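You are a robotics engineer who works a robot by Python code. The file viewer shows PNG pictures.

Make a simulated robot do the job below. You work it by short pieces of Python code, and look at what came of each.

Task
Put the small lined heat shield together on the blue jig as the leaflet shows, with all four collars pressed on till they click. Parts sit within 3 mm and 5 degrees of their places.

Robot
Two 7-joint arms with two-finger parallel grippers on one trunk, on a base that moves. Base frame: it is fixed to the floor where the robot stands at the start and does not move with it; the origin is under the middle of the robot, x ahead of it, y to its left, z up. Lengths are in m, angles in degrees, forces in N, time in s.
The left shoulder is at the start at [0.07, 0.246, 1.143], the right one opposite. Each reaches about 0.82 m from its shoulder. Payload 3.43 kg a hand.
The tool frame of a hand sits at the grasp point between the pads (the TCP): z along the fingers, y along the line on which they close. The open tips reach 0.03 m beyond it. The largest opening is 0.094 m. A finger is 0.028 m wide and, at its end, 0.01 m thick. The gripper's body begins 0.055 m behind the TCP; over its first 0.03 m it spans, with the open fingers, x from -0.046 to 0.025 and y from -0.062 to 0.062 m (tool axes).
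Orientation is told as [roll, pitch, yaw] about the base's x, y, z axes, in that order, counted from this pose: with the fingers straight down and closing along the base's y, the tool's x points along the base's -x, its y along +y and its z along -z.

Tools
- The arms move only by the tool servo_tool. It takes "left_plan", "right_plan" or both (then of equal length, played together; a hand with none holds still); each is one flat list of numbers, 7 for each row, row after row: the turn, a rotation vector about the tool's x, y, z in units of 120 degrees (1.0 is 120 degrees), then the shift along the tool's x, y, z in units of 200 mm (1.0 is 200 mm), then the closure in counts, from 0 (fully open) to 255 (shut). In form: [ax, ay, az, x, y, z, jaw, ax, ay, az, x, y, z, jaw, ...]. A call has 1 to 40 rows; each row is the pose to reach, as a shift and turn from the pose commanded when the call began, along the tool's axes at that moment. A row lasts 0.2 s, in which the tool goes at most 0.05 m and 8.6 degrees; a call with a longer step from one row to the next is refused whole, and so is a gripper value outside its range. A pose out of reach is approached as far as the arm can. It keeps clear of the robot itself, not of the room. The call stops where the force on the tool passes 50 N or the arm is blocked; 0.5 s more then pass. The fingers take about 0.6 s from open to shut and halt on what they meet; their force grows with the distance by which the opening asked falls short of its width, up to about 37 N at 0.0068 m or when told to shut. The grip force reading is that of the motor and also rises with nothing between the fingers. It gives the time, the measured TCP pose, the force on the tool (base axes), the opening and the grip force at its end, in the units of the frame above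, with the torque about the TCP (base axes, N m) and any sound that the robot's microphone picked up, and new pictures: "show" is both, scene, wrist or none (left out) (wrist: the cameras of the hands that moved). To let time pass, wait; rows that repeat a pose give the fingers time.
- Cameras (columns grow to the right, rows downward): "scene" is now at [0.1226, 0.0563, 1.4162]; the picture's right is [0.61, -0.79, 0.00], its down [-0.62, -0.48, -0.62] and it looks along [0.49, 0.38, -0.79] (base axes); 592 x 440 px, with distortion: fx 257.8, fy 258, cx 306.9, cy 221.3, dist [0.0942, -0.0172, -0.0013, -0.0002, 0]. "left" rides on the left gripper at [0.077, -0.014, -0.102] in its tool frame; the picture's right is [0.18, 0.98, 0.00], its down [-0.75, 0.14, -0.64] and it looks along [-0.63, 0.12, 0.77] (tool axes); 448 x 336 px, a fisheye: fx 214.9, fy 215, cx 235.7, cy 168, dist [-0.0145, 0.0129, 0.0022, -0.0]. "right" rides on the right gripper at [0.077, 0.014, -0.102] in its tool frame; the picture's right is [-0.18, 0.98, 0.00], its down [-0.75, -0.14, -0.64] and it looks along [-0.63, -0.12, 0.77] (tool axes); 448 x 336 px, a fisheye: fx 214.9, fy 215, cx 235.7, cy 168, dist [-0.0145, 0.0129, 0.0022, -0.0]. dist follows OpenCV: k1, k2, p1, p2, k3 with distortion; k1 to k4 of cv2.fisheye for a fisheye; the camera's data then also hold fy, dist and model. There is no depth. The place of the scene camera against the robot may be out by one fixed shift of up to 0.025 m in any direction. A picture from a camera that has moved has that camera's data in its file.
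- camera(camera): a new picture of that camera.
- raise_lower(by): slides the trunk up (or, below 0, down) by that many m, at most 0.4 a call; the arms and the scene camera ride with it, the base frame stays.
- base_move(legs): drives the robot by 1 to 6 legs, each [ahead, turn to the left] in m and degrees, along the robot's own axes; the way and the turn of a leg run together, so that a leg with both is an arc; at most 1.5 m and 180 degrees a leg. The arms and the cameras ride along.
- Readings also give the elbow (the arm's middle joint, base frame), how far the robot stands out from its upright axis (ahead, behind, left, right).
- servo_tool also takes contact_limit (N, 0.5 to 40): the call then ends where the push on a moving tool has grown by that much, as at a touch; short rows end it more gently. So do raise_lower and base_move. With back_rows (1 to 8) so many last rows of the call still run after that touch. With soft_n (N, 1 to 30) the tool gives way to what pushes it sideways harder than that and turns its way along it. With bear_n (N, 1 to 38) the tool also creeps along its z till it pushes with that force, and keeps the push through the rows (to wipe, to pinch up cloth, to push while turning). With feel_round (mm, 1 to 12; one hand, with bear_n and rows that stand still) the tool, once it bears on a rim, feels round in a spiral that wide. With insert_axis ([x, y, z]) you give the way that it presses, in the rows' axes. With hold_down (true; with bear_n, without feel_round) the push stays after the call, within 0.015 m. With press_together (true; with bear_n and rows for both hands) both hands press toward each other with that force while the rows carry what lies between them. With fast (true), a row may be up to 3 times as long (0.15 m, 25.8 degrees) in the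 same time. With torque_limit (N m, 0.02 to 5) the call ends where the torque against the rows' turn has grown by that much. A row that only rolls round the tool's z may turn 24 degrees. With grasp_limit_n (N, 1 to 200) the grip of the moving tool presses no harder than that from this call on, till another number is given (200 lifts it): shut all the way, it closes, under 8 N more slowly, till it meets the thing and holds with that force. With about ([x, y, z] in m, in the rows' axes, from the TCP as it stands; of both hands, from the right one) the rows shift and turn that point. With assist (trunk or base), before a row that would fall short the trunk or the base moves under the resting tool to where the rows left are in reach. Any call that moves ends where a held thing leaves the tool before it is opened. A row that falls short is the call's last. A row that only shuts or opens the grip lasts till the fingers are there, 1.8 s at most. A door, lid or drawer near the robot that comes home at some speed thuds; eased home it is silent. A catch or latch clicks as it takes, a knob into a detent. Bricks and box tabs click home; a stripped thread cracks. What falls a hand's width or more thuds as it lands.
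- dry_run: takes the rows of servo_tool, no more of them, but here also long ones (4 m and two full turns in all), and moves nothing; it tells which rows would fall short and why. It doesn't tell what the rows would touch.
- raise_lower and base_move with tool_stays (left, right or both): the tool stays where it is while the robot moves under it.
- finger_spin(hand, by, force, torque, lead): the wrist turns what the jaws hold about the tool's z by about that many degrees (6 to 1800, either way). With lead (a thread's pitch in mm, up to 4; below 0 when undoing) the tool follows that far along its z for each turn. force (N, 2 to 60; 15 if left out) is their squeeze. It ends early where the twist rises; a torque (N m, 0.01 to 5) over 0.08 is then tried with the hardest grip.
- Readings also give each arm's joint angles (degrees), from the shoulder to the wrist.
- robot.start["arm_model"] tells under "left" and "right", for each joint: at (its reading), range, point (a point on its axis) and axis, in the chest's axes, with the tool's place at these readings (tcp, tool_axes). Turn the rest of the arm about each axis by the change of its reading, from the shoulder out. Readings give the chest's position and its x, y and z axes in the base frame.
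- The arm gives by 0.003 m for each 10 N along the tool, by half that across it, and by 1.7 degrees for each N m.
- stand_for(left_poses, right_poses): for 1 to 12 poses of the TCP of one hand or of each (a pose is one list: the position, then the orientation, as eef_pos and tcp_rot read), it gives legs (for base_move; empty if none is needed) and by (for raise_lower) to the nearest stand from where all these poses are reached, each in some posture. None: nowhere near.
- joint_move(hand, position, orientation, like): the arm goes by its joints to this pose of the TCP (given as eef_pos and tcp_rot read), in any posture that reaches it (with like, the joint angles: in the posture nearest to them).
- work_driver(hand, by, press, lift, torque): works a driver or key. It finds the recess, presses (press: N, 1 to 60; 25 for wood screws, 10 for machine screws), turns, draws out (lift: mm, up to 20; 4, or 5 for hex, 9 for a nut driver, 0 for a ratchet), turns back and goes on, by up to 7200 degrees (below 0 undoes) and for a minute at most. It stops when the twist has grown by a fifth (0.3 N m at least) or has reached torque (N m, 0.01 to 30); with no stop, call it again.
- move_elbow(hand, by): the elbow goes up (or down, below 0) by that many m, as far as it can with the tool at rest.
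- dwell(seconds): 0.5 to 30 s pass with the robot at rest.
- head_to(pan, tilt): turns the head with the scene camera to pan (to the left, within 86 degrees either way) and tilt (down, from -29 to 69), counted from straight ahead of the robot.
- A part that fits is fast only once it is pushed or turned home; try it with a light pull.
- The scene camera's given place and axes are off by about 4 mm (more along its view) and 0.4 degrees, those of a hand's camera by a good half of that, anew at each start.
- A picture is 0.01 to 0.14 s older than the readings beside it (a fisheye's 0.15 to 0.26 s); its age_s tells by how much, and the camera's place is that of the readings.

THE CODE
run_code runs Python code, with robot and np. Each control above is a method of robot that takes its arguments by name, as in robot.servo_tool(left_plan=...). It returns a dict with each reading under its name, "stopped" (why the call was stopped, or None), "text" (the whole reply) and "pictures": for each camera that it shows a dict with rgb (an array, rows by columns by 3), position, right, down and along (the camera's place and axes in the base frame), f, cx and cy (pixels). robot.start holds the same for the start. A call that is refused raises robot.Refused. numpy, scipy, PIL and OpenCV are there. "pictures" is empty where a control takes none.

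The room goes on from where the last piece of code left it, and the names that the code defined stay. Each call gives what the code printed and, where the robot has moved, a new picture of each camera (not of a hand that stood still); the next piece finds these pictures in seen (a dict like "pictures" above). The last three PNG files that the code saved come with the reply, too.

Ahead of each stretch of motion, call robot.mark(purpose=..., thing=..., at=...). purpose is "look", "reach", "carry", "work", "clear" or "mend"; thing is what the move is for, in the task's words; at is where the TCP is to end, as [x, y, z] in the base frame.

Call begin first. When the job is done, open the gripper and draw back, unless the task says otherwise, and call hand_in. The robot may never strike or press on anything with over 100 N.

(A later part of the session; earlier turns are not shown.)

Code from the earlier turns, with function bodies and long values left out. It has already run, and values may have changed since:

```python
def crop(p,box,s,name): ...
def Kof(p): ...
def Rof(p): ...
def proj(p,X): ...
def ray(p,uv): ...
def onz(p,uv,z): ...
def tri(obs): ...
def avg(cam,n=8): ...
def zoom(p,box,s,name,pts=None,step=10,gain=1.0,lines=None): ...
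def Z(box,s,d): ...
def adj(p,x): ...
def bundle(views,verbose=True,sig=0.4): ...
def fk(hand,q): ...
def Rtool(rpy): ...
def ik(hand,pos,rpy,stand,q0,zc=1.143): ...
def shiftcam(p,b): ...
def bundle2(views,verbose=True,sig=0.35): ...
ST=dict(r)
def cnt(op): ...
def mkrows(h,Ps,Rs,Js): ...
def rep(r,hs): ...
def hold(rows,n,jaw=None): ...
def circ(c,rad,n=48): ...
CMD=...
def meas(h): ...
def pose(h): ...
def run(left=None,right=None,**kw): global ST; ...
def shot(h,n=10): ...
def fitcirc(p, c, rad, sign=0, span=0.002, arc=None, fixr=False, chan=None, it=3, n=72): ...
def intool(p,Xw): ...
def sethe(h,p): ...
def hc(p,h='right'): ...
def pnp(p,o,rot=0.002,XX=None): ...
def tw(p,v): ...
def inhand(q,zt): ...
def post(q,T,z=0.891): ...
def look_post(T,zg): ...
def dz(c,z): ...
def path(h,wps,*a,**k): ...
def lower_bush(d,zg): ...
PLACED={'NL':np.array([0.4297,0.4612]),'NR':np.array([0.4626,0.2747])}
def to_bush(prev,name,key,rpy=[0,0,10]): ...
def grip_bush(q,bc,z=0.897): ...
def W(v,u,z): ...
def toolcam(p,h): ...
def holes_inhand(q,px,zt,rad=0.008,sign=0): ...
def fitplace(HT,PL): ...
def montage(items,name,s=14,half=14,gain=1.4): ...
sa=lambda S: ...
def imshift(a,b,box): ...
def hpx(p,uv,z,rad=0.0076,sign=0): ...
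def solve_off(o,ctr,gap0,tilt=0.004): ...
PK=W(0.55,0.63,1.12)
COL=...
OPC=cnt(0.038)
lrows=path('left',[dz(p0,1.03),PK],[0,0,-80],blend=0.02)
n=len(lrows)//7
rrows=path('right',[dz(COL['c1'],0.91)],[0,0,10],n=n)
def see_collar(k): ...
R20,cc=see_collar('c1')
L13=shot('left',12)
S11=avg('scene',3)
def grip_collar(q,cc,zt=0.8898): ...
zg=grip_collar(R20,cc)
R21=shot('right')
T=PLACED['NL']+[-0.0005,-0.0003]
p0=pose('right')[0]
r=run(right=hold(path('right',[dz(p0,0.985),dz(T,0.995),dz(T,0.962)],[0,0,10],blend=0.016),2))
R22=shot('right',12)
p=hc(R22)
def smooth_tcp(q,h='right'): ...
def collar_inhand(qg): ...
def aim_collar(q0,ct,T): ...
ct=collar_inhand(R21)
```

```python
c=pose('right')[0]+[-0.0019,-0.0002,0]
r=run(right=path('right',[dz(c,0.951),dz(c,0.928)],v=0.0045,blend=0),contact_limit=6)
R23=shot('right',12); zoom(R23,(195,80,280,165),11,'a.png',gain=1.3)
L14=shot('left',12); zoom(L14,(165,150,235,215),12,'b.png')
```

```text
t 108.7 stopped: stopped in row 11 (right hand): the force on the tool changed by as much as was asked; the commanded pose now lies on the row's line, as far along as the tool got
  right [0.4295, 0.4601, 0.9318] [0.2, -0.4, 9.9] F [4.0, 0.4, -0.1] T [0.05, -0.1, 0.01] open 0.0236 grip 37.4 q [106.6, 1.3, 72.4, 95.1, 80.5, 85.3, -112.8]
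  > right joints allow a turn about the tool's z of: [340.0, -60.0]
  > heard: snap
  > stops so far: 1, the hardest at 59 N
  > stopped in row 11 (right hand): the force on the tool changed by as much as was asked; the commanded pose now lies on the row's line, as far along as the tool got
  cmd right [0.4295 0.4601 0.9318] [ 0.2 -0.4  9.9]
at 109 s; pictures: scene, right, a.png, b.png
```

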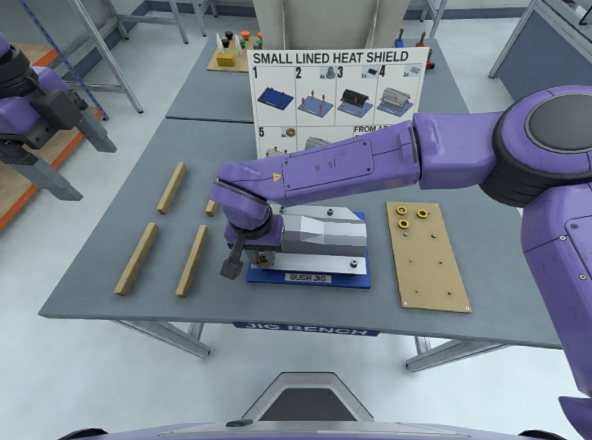

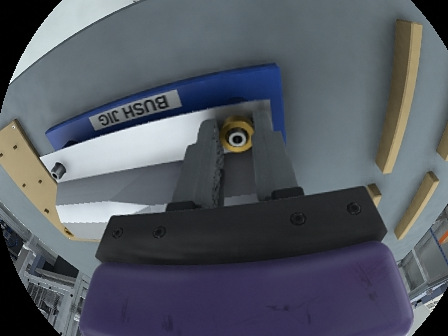

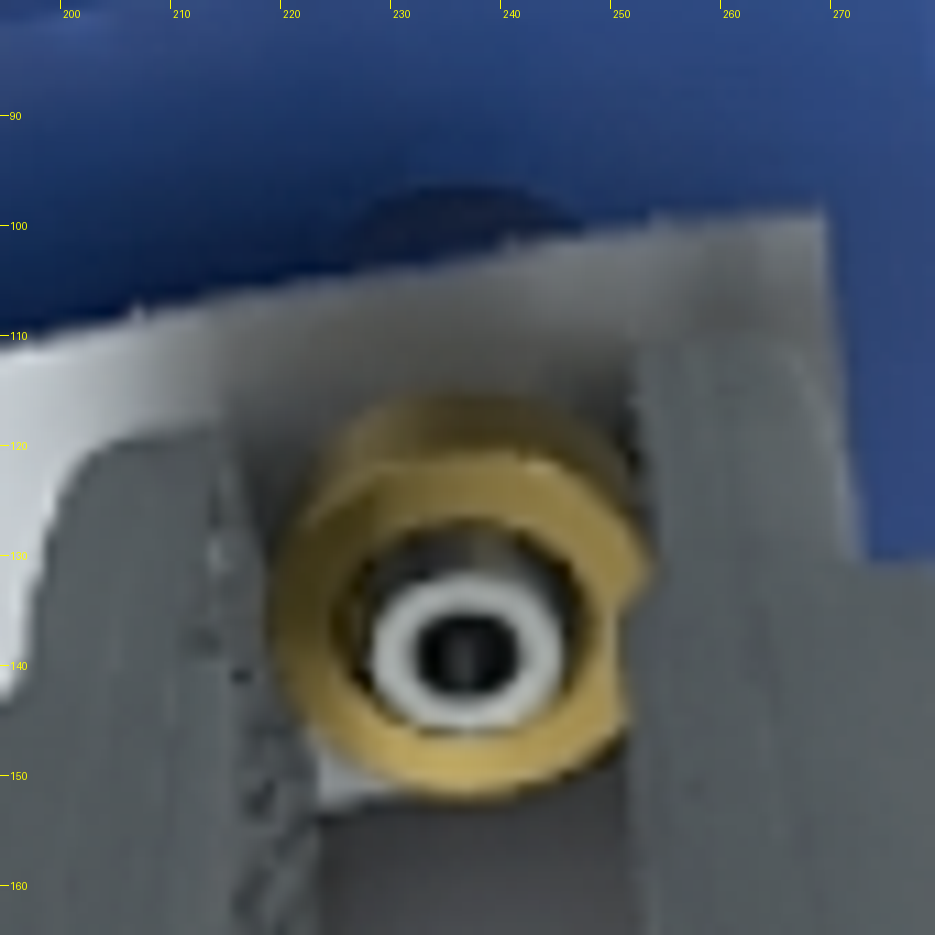

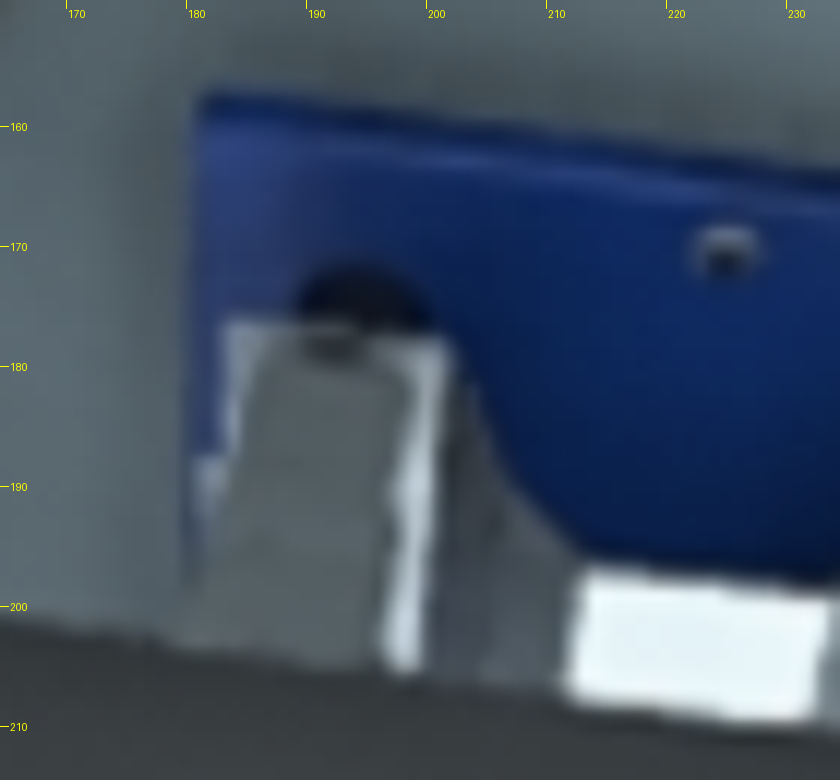

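```python
def bush_in_collar(q):
    b=fitcirc(hc(q),tw(q,[-0.001,0.0004,0.0205]),0.0033,1,span=0.003); b=fitcirc(hc(q),b[0],0.0033,1,span=0.0015); return proj(hc(q),b[0])[0],b[2]
def pull(name):
    p0=pose('right')[0]; F=np.array(ST['right_wrist_force']); e=np.clip(F[:2]*0.00015,-0.001,0.001)*(np.abs(F[:2])>1.5)
    robot.mark(purpose="work",thing=name,at=[float(v) for v in p0])
    return run(right=path('right',[p0+[e[0],e[1],0.003]],v=0.0015),contact_limit=4)
print(bush_in_collar(R23))
r=pull("first collar")
R24=shot('right',12); print(bush_in_collar(R24)); zoom(R24,(195,80,280,165),11,'a.png',gain=1.3)
```

```text
(array([236.9544, 139.1458]), 1.0)
t 109.7 stopped: None
  right [0.4293, 0.4599, 0.9327] [0.2, -0.4, 10.0] F [2.5, 2.5, -2.1] T [0.09, -0.12, 0.02] open 0.0236 grip 37.7 q [106.7, 1.6, 72.5, 95.2, 80.7, 85.5, -113.1]
  > right joints allow a turn about the tool's z of: [340.0, -50.0]
  > stops so far: 1, the hardest at 59 N
  cmd right [0.4301 0.4601 0.9348] [ 0.2 -0.4  9.9]
(array([236.9414, 139.1694]), 1.0)
at 110 s; pictures: scene, a.png
```

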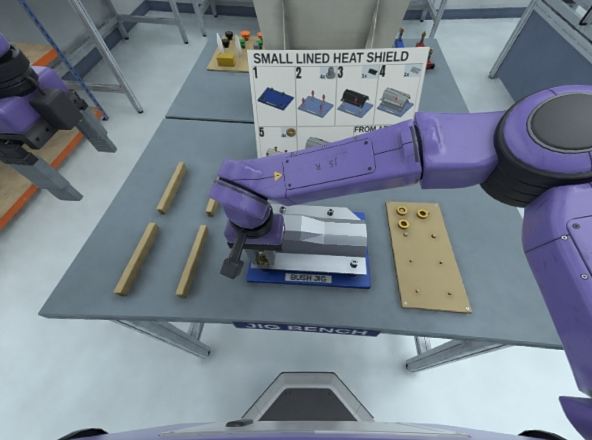

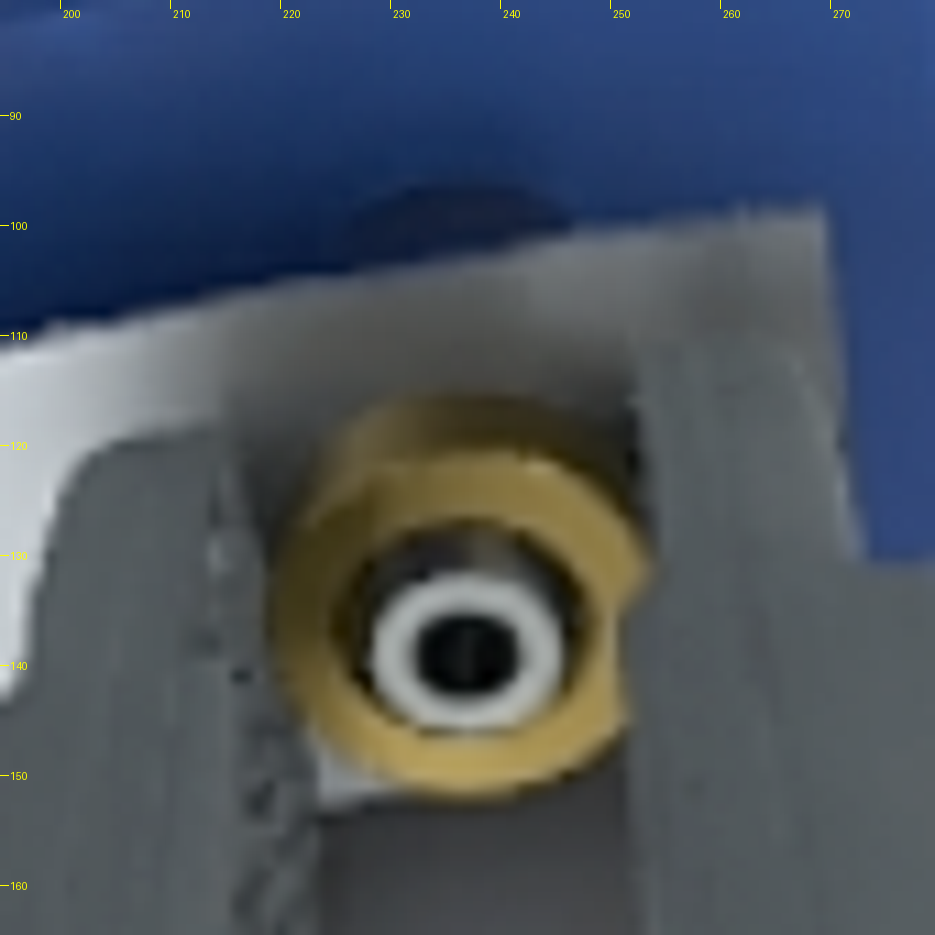

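```python
def press_back(dzp=0.007):
    return run(right=path('right',[pose('right')[0]-[0,0,dzp]],v=0.0025),contact_limit=12)
def to_collar(prev,name,k,yaw=10,zup=0.995):
    p0=pose('right')[0]
    robot.mark(purpose="clear",thing=prev,at=[float(p0[0]),float(p0[1]),zup])
    r=run(right=[0,0,0,0,0,0,OPC]); assert r['right_opening']>0.03
    CMD['right']=meas('right'); p0=pose('right')[0]
    G=dz(COL[k],0.89); robot.mark(purpose="reach",thing=name,at=[float(v) for v in G])
    r=run(right=hold(path('right',[dz(p0,zup+0.005),dz(G,zup-0.01),dz(G,0.91)],[0,0,yaw],blend=0.014,rwin=(0.15,0.85)),1))
    return see_collar(k)
r=press_back()
R25,cc=to_collar("first collar","second collar",'c2',zup=1.005)
S12=avg('scene',3); zoom(S12,(230,185,385,295),8,'c.png'); L15=shot('left',12); zoom(L15,(165,140,295,220),9,'b.png')
```

```text
t 110.7 stopped: None
  right [0.4276, 0.4601, 0.931] [0.2, -0.4, 10.0] F [2.6, 2.6, 5.3] T [0.03, -0.08, -0.01] open 0.0236 grip 36.7 q [106.5, 1.5, 72.4, 95.1, 80.6, 85.3, -112.9]
  > right joints allow a turn about the tool's z of: [340.0, -60.0]
  > stops so far: 1, the hardest at 59 N
  cmd right [0.4301 0.4601 0.9278] [ 0.2 -0.4  9.9]
t 111.7 stopped: None
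  right [0.4275, 0.4603, 0.9307] [0.1, -0.4, 10.0] F [-0.2, 0.2, -0.5] T [-0.02, 0.01, -0.02] open 0.0375 grip 0.0 q [106.5, 1.3, 72.3, 94.8, 80.7, 85.4, -113.1]
  > left_mean force: [-0.19, -0.4, 0.07]
  > right_mean force: [0.49, 0.09, 0.38]
  > right joints allow a turn about the tool's z of: [340.0, -50.0]
  > stops so far: 1, the hardest at 59 N
  cmd right [0.4301 0.4601 0.9278] [ 0.2 -0.4  9.9]
t 115.8 stopped: None
  right [0.6142, 0.1652, 0.9077] [0.0, 0.2, 10.1] F [0.0, 0.0, -0.3] T [0.0, 0.02, 0.01] open 0.0375 grip 0.0 q [112.0, 48.7, 55.8, 102.8, 77.0, 83.5, -153.2]
  > right joints allow a turn about the tool's z of: [330.0, -20.0]
  > stops so far: 1, the hardest at 59 N
  cmd right [0.6153 0.166  0.91  ] [ 0.  0. 10.]
(array([0.6163, 0.1645, 0.8667]), np.float64(0.007950885642056276), 0.8055555555555556) (array([0.6164, 0.1644, 0.8667]), np.float64(0.011937582296233283), 0.9166666666666666) [-0.0021 -0.0011  0.041 ] cam [ 0.078   0.016  -0.1025]
at 116 s; pictures: scene, right, a.png, c.png, b.png
```

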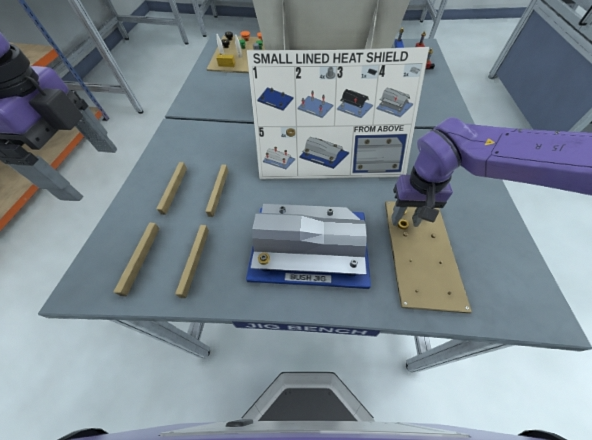

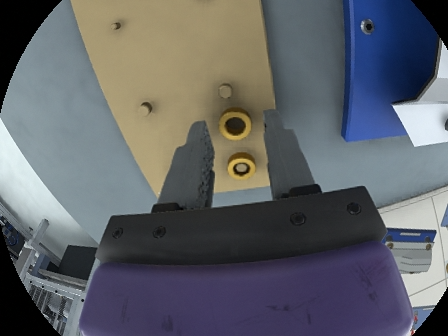

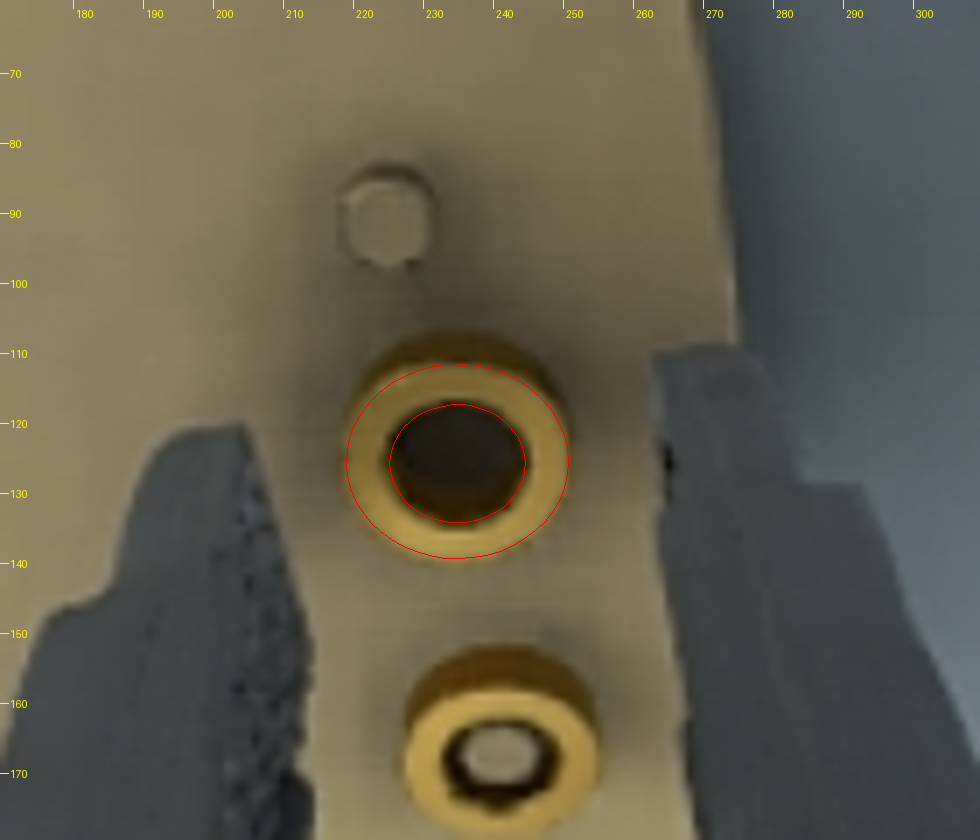

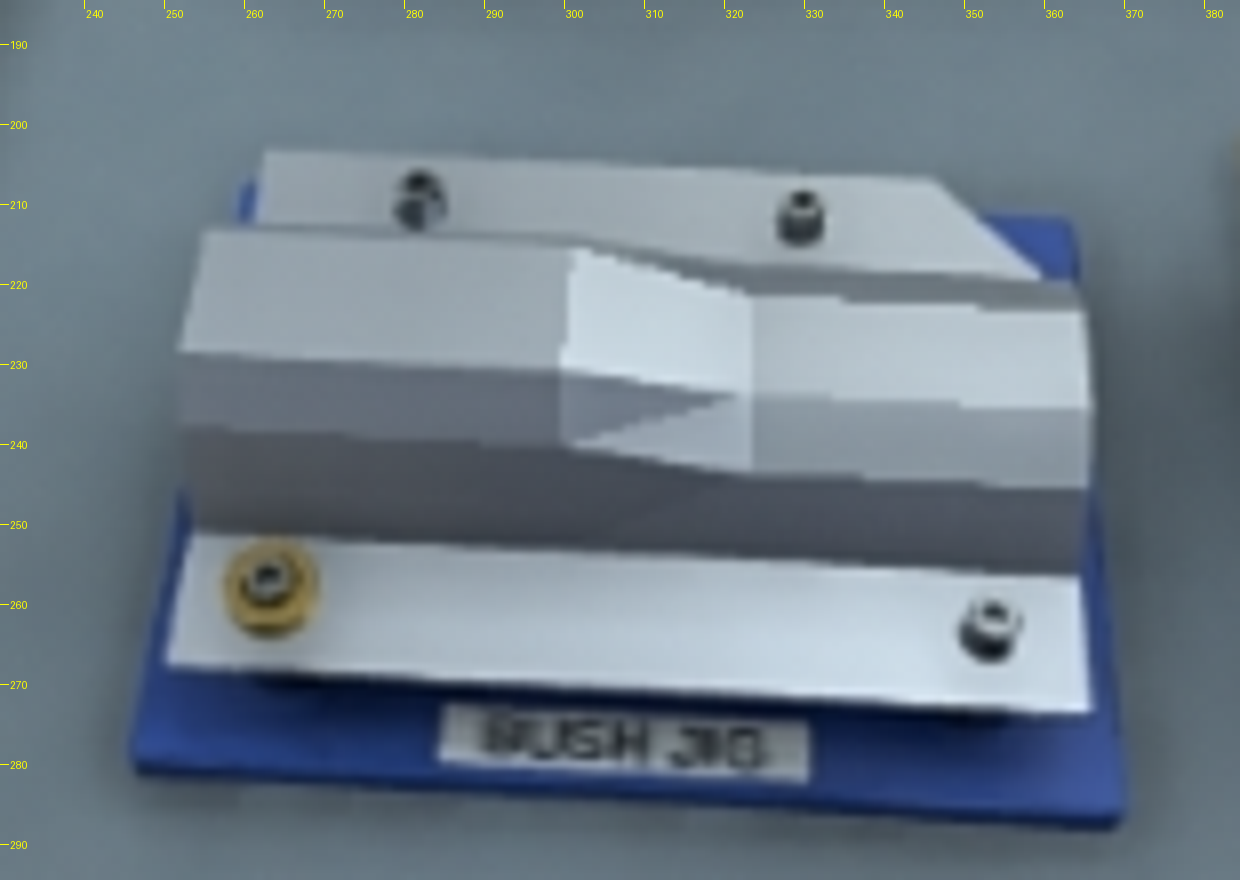

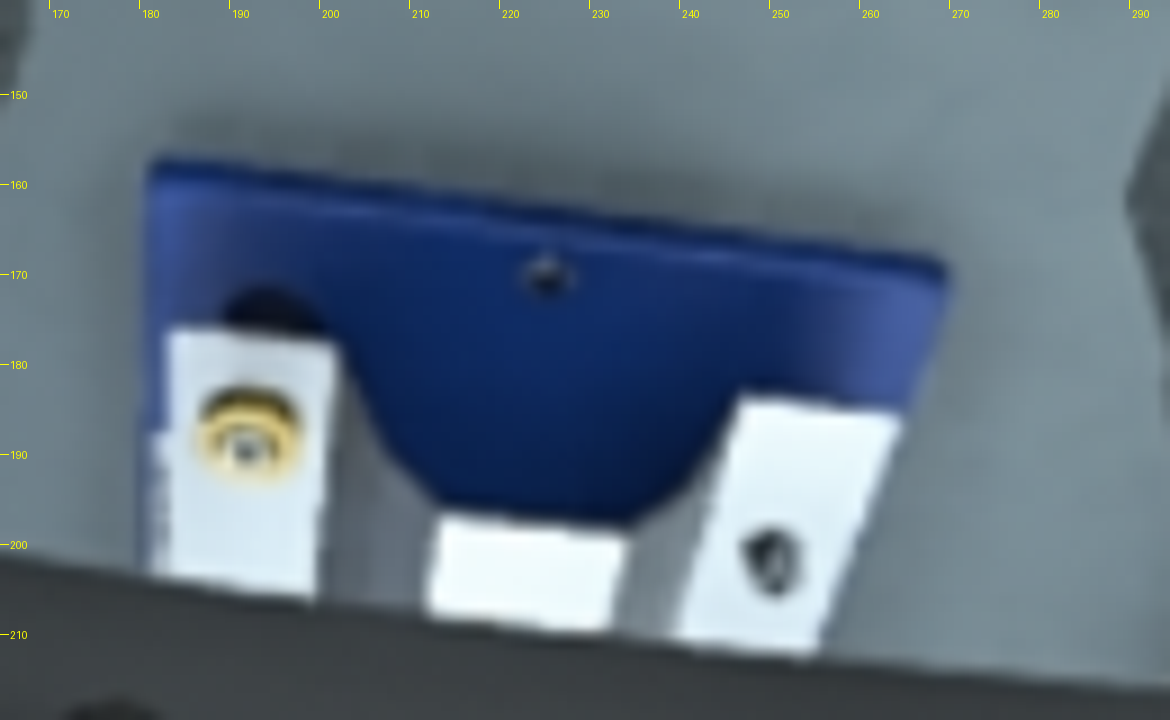

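```python
zg=grip_collar(R25,cc)
R26=shot('right'); ct=collar_inhand(R26)
def carry_collar(name,key,ct,zup=0.995,rwin=(0,1)):
    dev=pose('right')[0]-smooth_tcp(shot('right',1))['tcp'][0]
    T=PLACED[key]-(Rtool([0,0,10])@ct)[:2]+0.5*dev[:2]; p0=pose('right')[0]
    robot.mark(purpose="carry",thing=name,at=[float(T[0]),float(T[1]),0.931])
    r=run(right=hold(path('right',[dz(p0,zup-0.01),dz(T,zup),dz(T,0.96)],[0,0,10],blend=0.016,rwin=rwin),2))
    q=shot('right',12); return q,aim_collar(q,ct,PLACED[key])
R27,d=carry_collar("second collar",'FL',ct)
```

```text
t 117.2 stopped: None
  right [0.6152, 0.1649, 0.8875] [0.0, 0.2, 10.1] F [0.4, 0.2, 0.5] T [-0.01, -0.02, -0.01] open 0.0375 grip 0.1 q [109.7, 48.3, 55.3, 101.9, 76.5, 81.0, -152.4]
  > right joints allow a turn about the tool's z of: [330.0, -20.0]
  > stops so far: 1, the hardest at 59 N
  cmd right [0.6167 0.1652 0.8911] [ 0.  0. 10.]
t 117.8 stopped: None
  right [0.6152, 0.1648, 0.8875] [0.0, 0.2, 10.1] F [-0.1, -0.2, 1.0] T [0.0, 0.02, 0.01] open 0.0238 grip 37.6 q [109.6, 48.2, 55.3, 101.8, 76.5, 81.0, -152.4]
  > left_mean force: [0.42, -0.08, -0.2]
  > right_mean force: [-0.26, -0.59, 0.09]
  > right joints allow a turn about the tool's z of: [330.0, -20.0]
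  > stops so far: 1, the hardest at 59 N
  cmd right [0.6167 0.1652 0.8911] [ 0.  0. 10.]
collar in tool [-0.0017  0.0005  0.0215] (np.float64(0.007876413641843737), 0.6944444444444444) tcp [0.6159 0.1654 0.8885]
t 121.3 stopped: None
  right [0.5628, 0.4587, 0.9558] [0.0, 0.2, 10.1] F [0.7, 0.5, -0.6] T [-0.01, 0.0, -0.01] open 0.0238 grip 37.0 q [105.5, 0.4, 69.6, 70.0, 84.8, 92.1, -140.2]
  > left_mean force: [0.23, -0.25, -0.24]
  > right_mean force: [0.19, -0.31, -0.84]
  > right joints allow a turn about the tool's z of: [310.0, -30.0]
  > stops so far: 1, the hardest at 59 N
  cmd right [0.5628 0.4584 0.96  ] [ 0.  0. 10.]
tcp [0.5628 0.4582 0.9561] hole (array([0.5634, 0.4599, 0.8995]), np.float64(0.007700136131835096), 0.9305555555555556) [-0.0011  0.0016  0.0566] shift [-0.0009  0.0009]
at 121 s; pictures: scene, right, a.png
```

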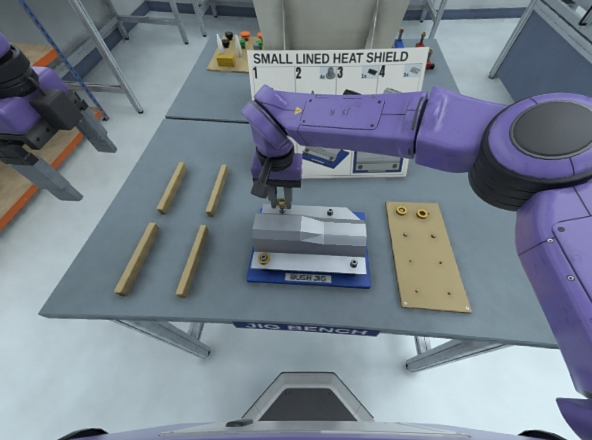

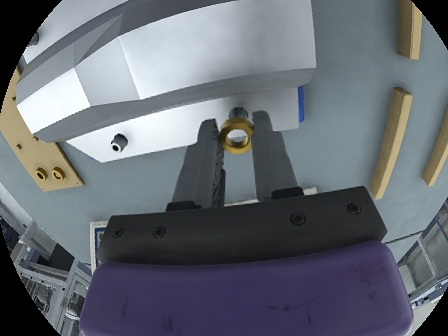

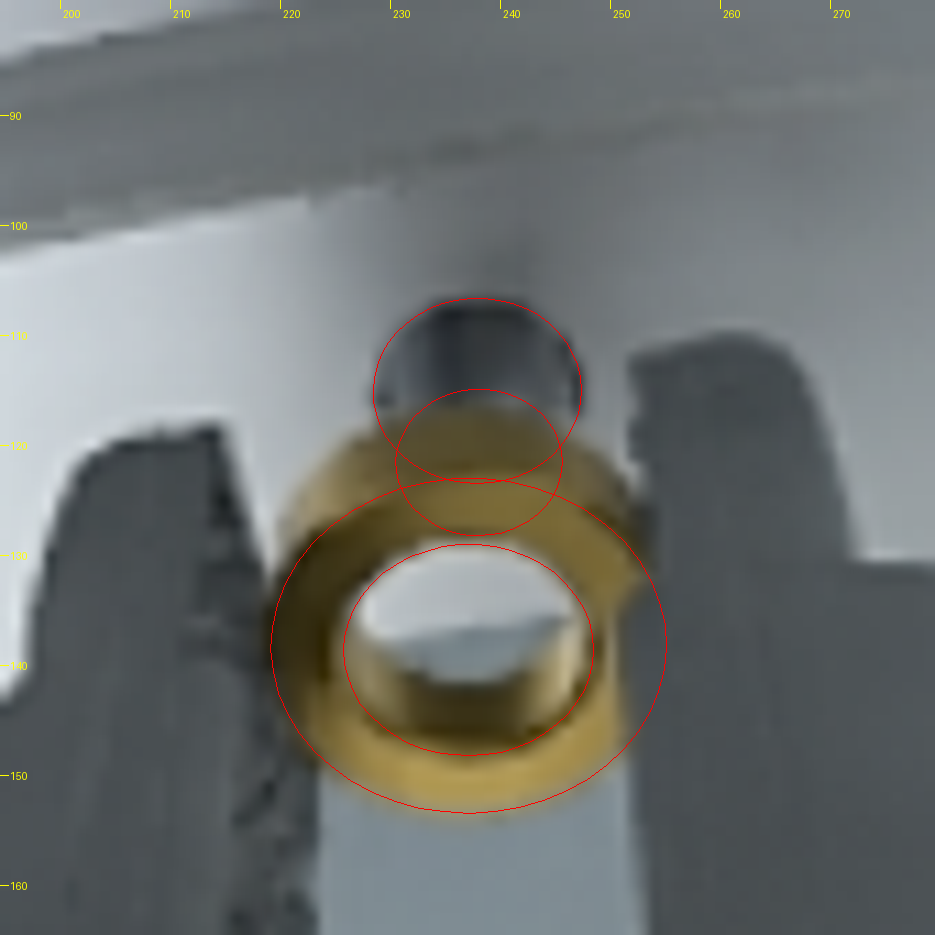

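```python
def press_collar(name,q,d,ct,lim=8):
    CMD['right']=(smooth_tcp(q)['tcp'][0],CMD['right'][1])
    c=pose('right')[0]+[d[0],d[1],0]; zs=0.8995+ct[2]+0.008
    robot.mark(purpose="work",thing=name,at=[float(c[0]),float(c[1]),float(zs)])
    r=run(right=path('right',[dz(c,zs+0.019),dz(c,zs-0.005)],v=0.0045,blend=0),contact_limit=lim)
    q=shot('right',12); zoom(q,(195,80,280,165),11,'a.png',gain=1.3); print(bush_in_collar(q),'collar px',proj(hc(q),tw(q,ct)),'seat z',zs)
    return r,q
r,R28=press_collar("second collar",R27,[0.0004,0.0008],ct)
```

```text
t 123.6 stopped: None
  right [0.5641, 0.4596, 0.9292] [0.2, 0.1, 10.0] F [1.4, -0.4, 8.1] T [-0.04, -0.03, 0.03] open 0.0238 grip 36.9 q [102.5, 0.0, 68.6, 69.5, 83.7, 89.3, -138.8]
  > right joints allow a turn about the tool's z of: [310.0, -30.0]
  > heard: snap
  > stops so far: 1, the hardest at 59 N
  cmd right [0.5632 0.459  0.924 ] [ 0.  0. 10.]
(array([237.0877, 141.018 ]), 0.9583333333333334) collar px [[237.117  138.8727]] seat z 0.9290107940818655
at 124 s; pictures: scene, right, a.png
```

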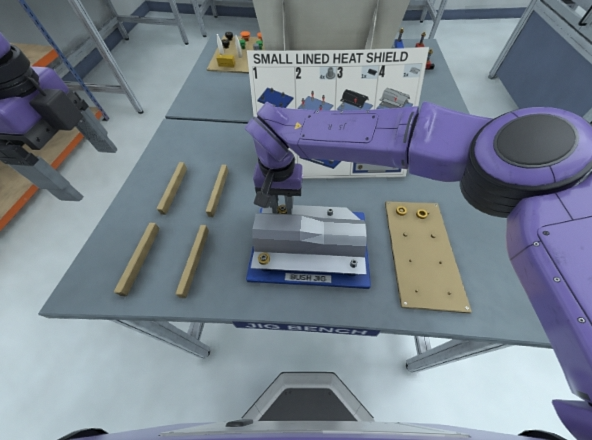

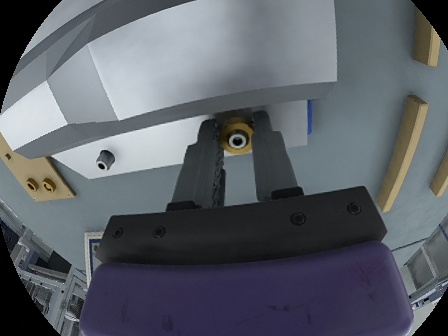

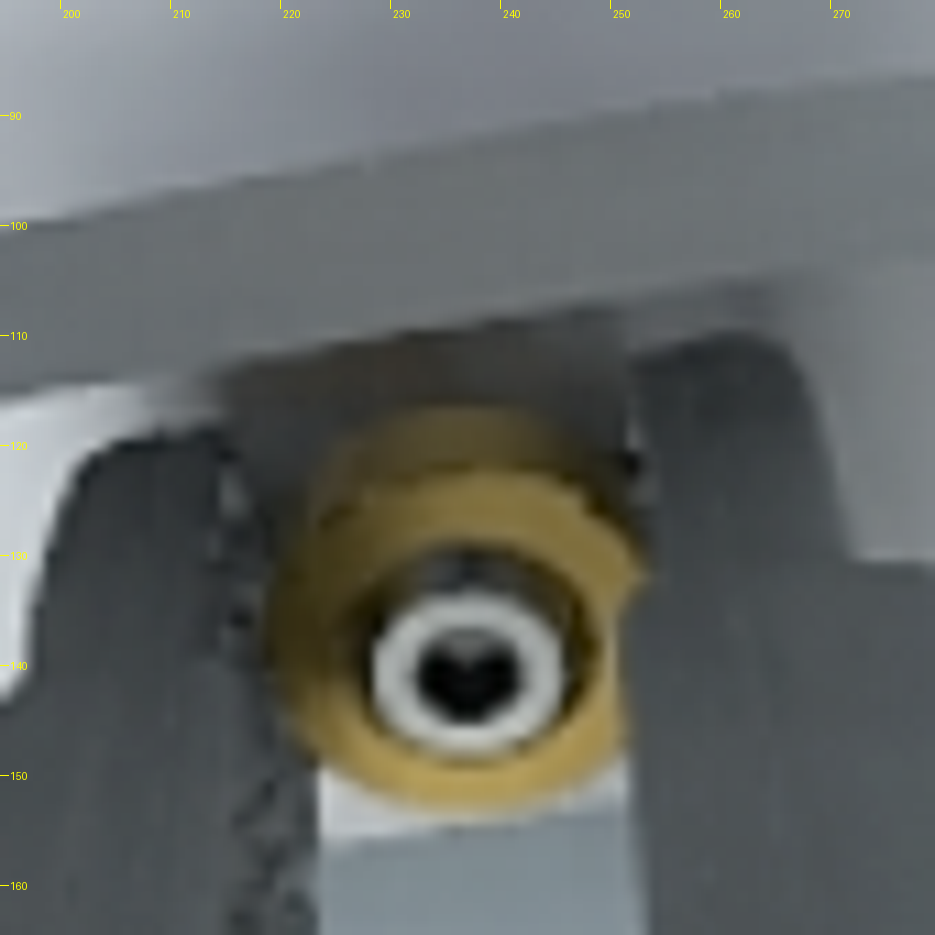

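```python
r=run(right=path('right',[pose('right')[0]+[0.0003,0,0.006]],v=0.003),contact_limit=12)
R29=shot('right',12); print(bush_in_collar(R29))
```

```text
t 124.7 stopped: None
  right [0.5629, 0.4591, 0.9309] [0.2, 0.2, 10.0] F [0.7, -0.9, -1.6] T [0.03, -0.07, -0.01] open 0.0238 grip 36.3 q [102.8, -0.1, 68.6, 69.4, 83.9, 89.6, -139.1]
  > right joints allow a turn about the tool's z of: [310.0, -30.0]
  > stops so far: 1, the hardest at 59 N
  cmd right [0.5635 0.459  0.93  ] [ 0.  0. 10.]
(array([236.8857, 141.0853]), 1.0)
at 125 s; pictures: scene
```

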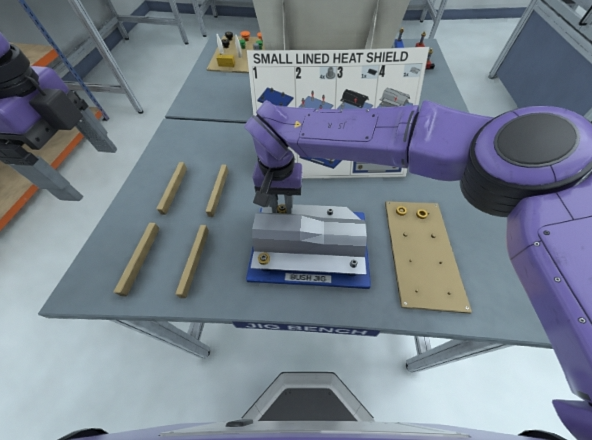

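```python
r=press_back(0.0045)
R30,cc=to_collar("second collar","third collar",'c3',zup=0.99)
```

```text
t 125.4 stopped: None
  right [0.5641, 0.459, 0.9278] [0.0, 0.3, 10.0] F [0.8, -3.1, 2.8] T [-0.08, 0.01, 0.01] open 0.0238 grip 36.8 q [102.5, -0.4, 68.5, 68.9, 83.8, 89.6, -139.2]
  > right joints allow a turn about the tool's z of: [310.0, -30.0]
  > stops so far: 1, the hardest at 59 N
  cmd right [0.5635 0.459  0.9255] [ 0.  0. 10.]
t 126.5 stopped: None
  right [0.5642, 0.4593, 0.9278] [0.1, 0.3, 10.0] F [-0.6, 0.3, 0.9] T [0.0, 0.01, 0.01] open 0.0384 grip 0.1 q [102.5, -0.2, 68.5, 69.1, 83.8, 89.5, -139.1]
  > left_mean force: [0.35, 0.22, 0.3]
  > right_mean force: [-0.13, -0.64, 0.03]
  > right joints allow a turn about the tool's z of: [310.0, -30.0]
  > stops so far: 1, the hardest at 59 N
  cmd right [0.5635 0.459  0.9255] [ 0.  0. 10.]
t 130.1 stopped: None
  right [0.6544, 0.171, 0.9077] [-0.2, 0.1, 10.1] F [0.7, -1.1, 0.2] T [-0.02, -0.01, -0.01] open 0.0384 grip 0.0 q [109.3, 43.7, 57.2, 92.3, 79.4, 84.2, -159.1]
  > right joints allow a turn about the tool's z of: [340.0, -10.0]
  > stops so far: 1, the hardest at 59 N
  cmd right [0.656  0.1712 0.91  ] [ 0.  0. 10.]
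(array([0.6584, 0.1714, 0.8667]), np.float64(0.0077302333804763835), 0.875) (array([0.6588, 0.1714, 0.8667]), np.float64(0.011657987495159143), 0.9444444444444444) [-0.0041 -0.0001  0.041 ] cam [ 0.0774  0.0143 -0.1026]
at 130 s; pictures: scene, right, a.png
```

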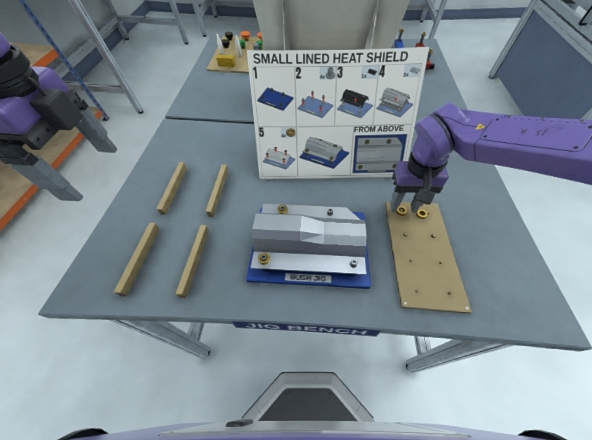

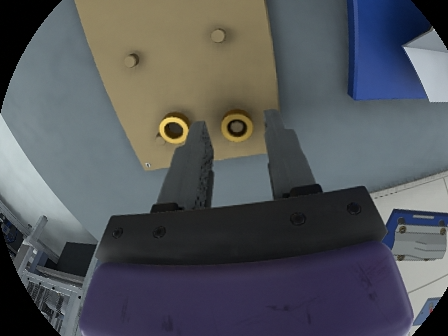

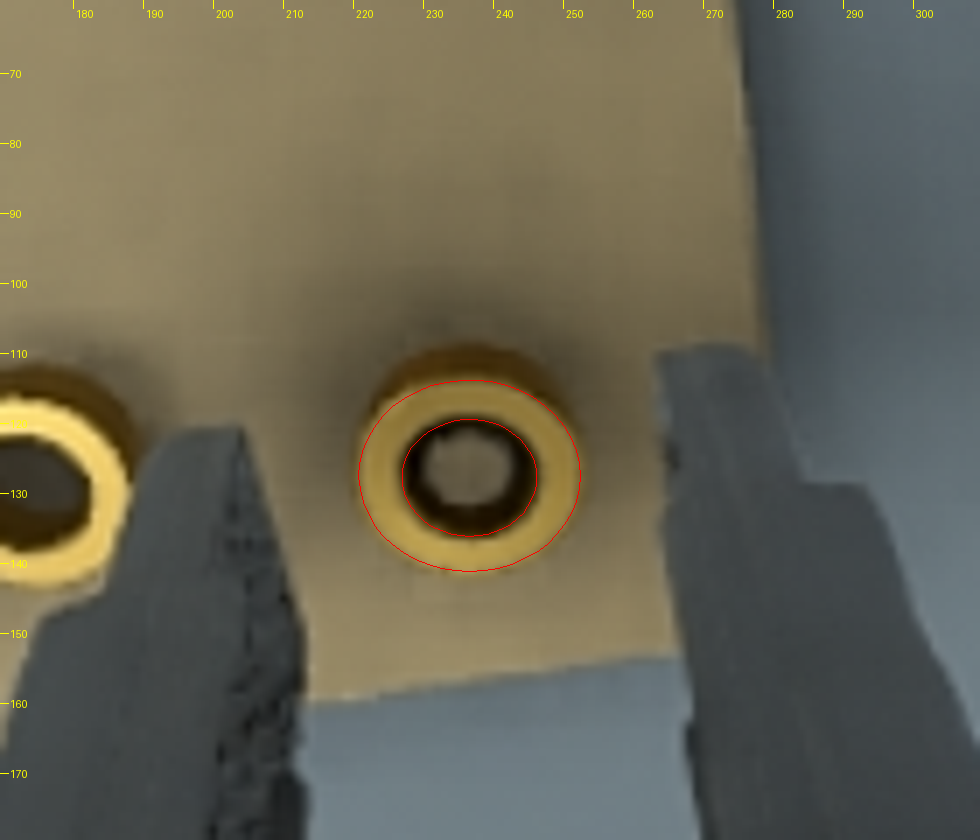

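```python
p=hc(R30); print('c4',fitcirc(p,COL['c4'],0.0077,1,span=0.003))
zoom(R30,(135,95,205,175),10,'b.png',pts=proj(p,[[0.6695,0.1067,0.8645]]))
zg=grip_collar(R30,cc,0.891)
R31=shot('right'); ct=collar_inhand(R31)
R32,d=carry_collar("third collar",'FR',ct,zup=0.99)
```

```text
c4 (array([0.6591, 0.1216, 0.8667]), np.float64(0.007841909841683528), 0.9444444444444444)
t 131.3 stopped: None
  right [0.657, 0.1714, 0.8913] [-0.2, 0.1, 10.0] F [-0.3, -0.1, 0.7] T [0.0, -0.02, 0.0] open 0.0384 grip 0.0 q [107.1, 43.0, 57.0, 91.0, 79.3, 82.2, -158.6]
  > right joints allow a turn about the tool's z of: [340.0, -10.0]
  > stops so far: 1, the hardest at 59 N
  cmd right [0.6587 0.1713 0.8924] [ 0.  0. 10.]
t 132.3 stopped: None
  right [0.6573, 0.1714, 0.891] [-0.2, 0.1, 10.0] F [0.0, 0.3, 0.0] T [-0.01, 0.02, 0.0] open 0.023 grip 36.7 q [107.1, 43.0, 57.0, 90.9, 79.3, 82.2, -158.6]
  > left_mean force: [-0.07, 0.18, -0.19]
  > right_mean force: [-0.03, -0.03, 0.06]
  > right joints allow a turn about the tool's z of: [340.0, -10.0]
  > stops so far: 1, the hardest at 59 N
  cmd right [0.6587 0.1713 0.8924] [ 0.  0. 10.]
collar in tool [-0.0023  0.0005  0.0243] (np.float64(0.00783984856696385), 0.6805555555555556) tcp [0.6567 0.1711 0.8913]
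t 135.2 stopped: None
  right [0.5839, 0.346, 0.9588] [-0.2, 0.1, 10.0] F [1.1, -0.3, 0.6] T [0.01, -0.01, 0.01] open 0.023 grip 37.2 q [110.4, 20.8, 65.9, 89.6, 83.7, 88.9, -141.3]
  > left_mean force: [-0.61, 0.13, -0.26]
  > right_mean force: [0.17, 0.45, -0.5]
  > right joints allow a turn about the tool's z of: [320.0, -30.0]
  > stops so far: 1, the hardest at 59 N
  cmd right [0.5823 0.345  0.96  ] [ 0.  0. 10.]
tcp [0.5843 0.3454 0.9588] hole (array([0.5836, 0.3463, 0.8995]), np.float64(0.007700039476845285), 0.625) [0.0004 0.0011 0.0593] shift [-0.0028  0.    ]
at 135 s; pictures: scene, right, b.png, a.png
```

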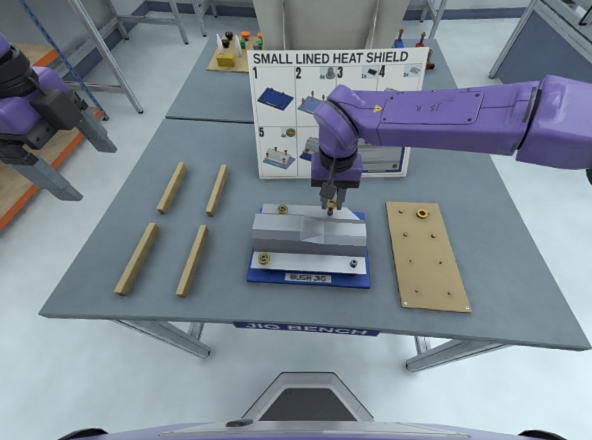

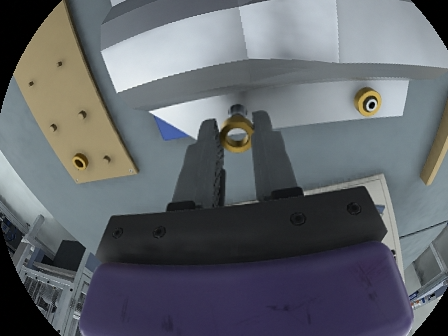

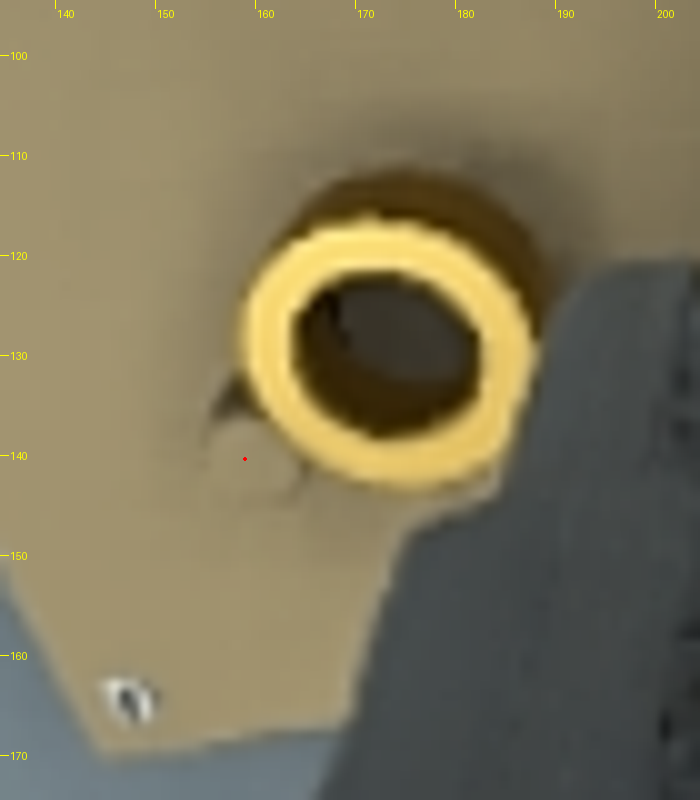

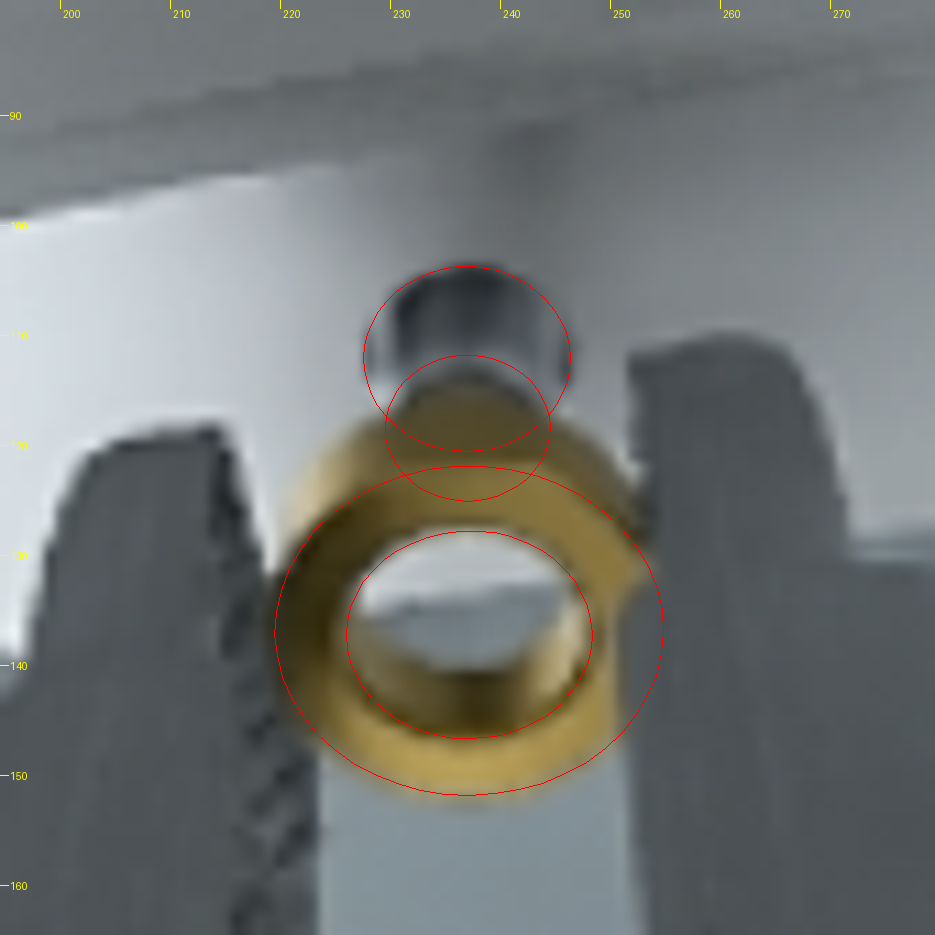

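```python
r,R33=press_collar("third collar",R32,[-0.0014,-0.0002],ct)
```

```text
t 138.0 stopped: stopped in row 10 (right hand): the force on the tool changed by as much as was asked; the commanded pose now lies on the row's line, as far along as the tool got
  right [0.5828, 0.3453, 0.9319] [0.1, -0.1, 10.0] F [-0.2, -0.5, 1.1] T [0.01, 0.01, 0.01] open 0.023 grip 37.1 q [107.6, 20.8, 65.0, 90.1, 82.3, 85.6, -138.9]
  > right joints allow a turn about the tool's z of: [360.0, -30.0]
  > heard: snap
  > stops so far: 1, the hardest at 59 N
  > stopped in row 10 (right hand): the force on the tool changed by as much as was asked; the commanded pose now lies on the row's line, as far along as the tool got
  cmd right [0.5828 0.3453 0.9319] [ 0.1 -0.1 10. ]
(array([236.9271, 139.8458]), 1.0) collar px [[237.1708 137.4709]] seat z 0.9317538540955308
at 138 s; pictures: scene, right, a.png
```

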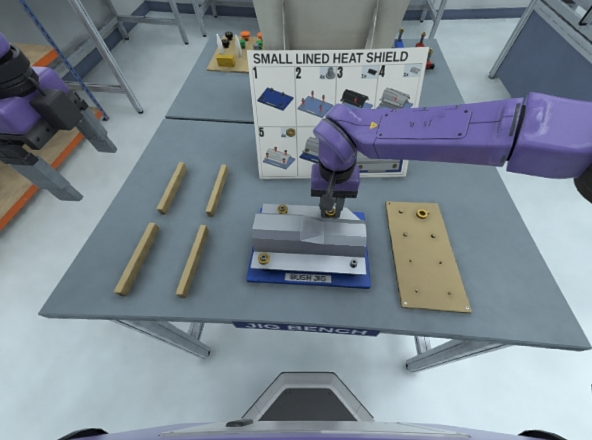

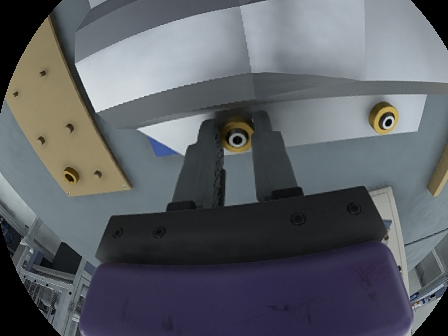

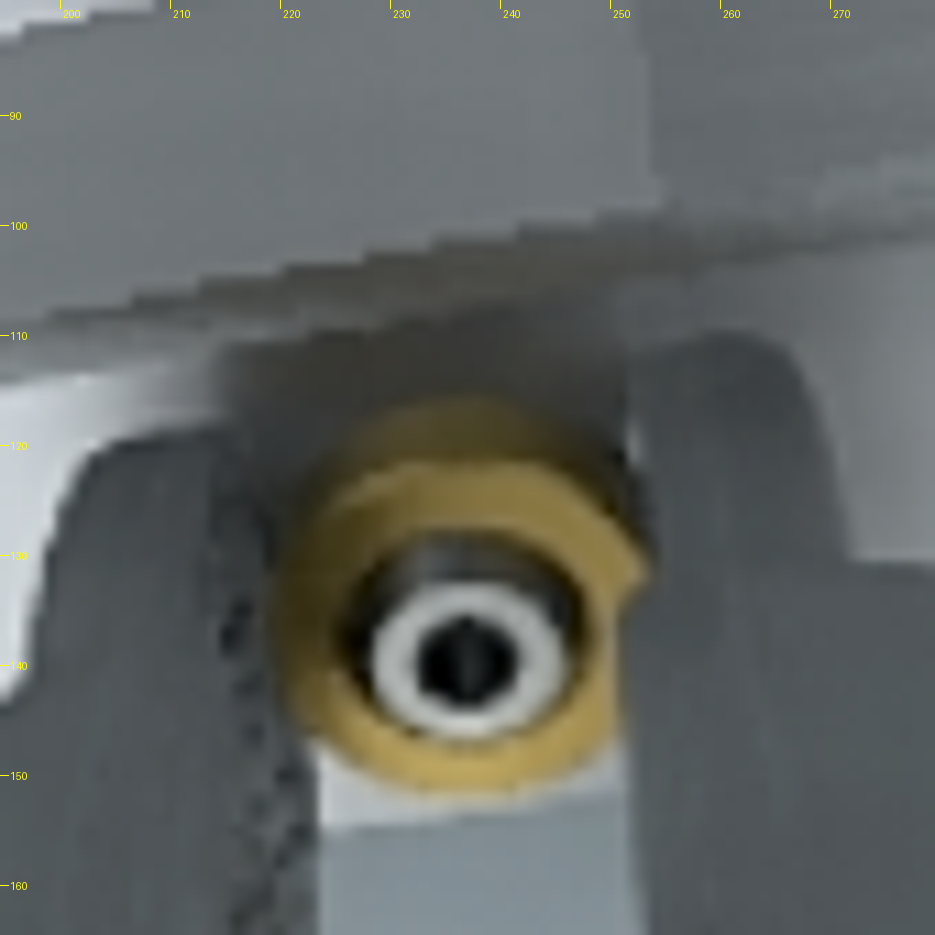

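```python
b0=bush_in_collar(R33)[0]
r=pull("third collar")
q=shot('right',12); b1=bush_in_collar(q)[0]; print(b0,b1)
assert np.linalg.norm(b1-b0)<0.45
r=press_back(0.006 if not r['stopped'] else 0.004)
COL['c4']=np.array([0.6595,0.1215,0.8667])
R34,cc=to_collar("third collar","fourth collar",'c4',yaw=-47,zup=0.985)
zoom(R34,(170,60,310,180),7,'b.png',pts=proj(hc(R34),[cc+[0.0104,-0.0149,-0.002]]))
```

```text
t 139.3 stopped: stopped in row 3 (right hand): the force on the tool changed by as much as was asked; the commanded pose now lies on the row's line, as far along as the tool got
  right [0.5827, 0.3453, 0.932] [0.1, -0.3, 10.0] F [1.9, 1.2, 0.6] T [0.05, -0.05, -0.03] open 0.023 grip 37.3 q [107.7, 20.9, 65.0, 90.4, 82.2, 85.4, -138.6]
  > right joints allow a turn about the tool's z of: [360.0, -30.0]
  > stops so far: 1, the hardest at 59 N
  > stopped in row 3 (right hand): the force on the tool changed by as much as was asked; the commanded pose now lies on the row's line, as far along as the tool got
  cmd right [0.5827 0.3453 0.932 ] [ 0.1 -0.3 10. ]
[236.9271 139.8458] [236.9547 139.8629]
t 140.1 stopped: None
  right [0.5826, 0.3451, 0.9319] [0.2, -0.3, 10.0] F [2.9, 2.4, 5.6] T [0.13, -0.03, 0.02] open 0.023 grip 37.2 q [107.6, 21.1, 65.0, 90.4, 82.2, 85.3, -138.7]
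  > right joints allow a turn about the tool's z of: [360.0, -30.0]
  > stops so far: 1, the hardest at 59 N
  cmd right [0.5827 0.3453 0.928 ] [ 0.1 -0.3 10. ]
t 141.2 stopped: None
  right [0.5827, 0.3452, 0.9316] [0.2, -0.2, 10.0] F [0.7, -0.7, 0.1] T [-0.01, 0.01, -0.02] open 0.0383 grip 0.0 q [107.6, 21.0, 65.0, 90.3, 82.2, 85.3, -138.7]
  > left_mean force: [0.15, 0.21, -0.09]
  > right_mean force: [0.16, 0.22, 0.4]
  > right joints allow a turn about the tool's z of: [360.0, -30.0]
  > stops so far: 1, the hardest at 59 N
  cmd right [0.5827 0.3453 0.928 ] [ 0.1 -0.3 10. ]
t 144.9 stopped: None
  right [0.6577, 0.1202, 0.9068] [-0.3, 0.0, -46.9] F [-0.5, 0.5, 0.6] T [-0.01, -0.01, -0.02] open 0.0383 grip 0.1 q [111.2, 50.7, 54.8, 94.0, 78.2, 84.7, -107.6]
  > right joints allow a turn about the tool's z of: [280.0, -60.0]
  > stops so far: 1, the hardest at 59 N
  cmd right [0.6595 0.1215 0.91  ] [  0.   0. -47.]
(array([0.6608, 0.1212, 0.8667]), np.float64(0.007884022188904143), 0.9722222222222222) (array([0.6608, 0.1212, 0.8667]), np.float64(0.012213012433655596), 0.9583333333333334) [-0.0014  0.0032  0.0401] cam [ 0.077   0.0136 -0.1018]
at 145 s; pictures: scene, right, a.png, b.png
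```

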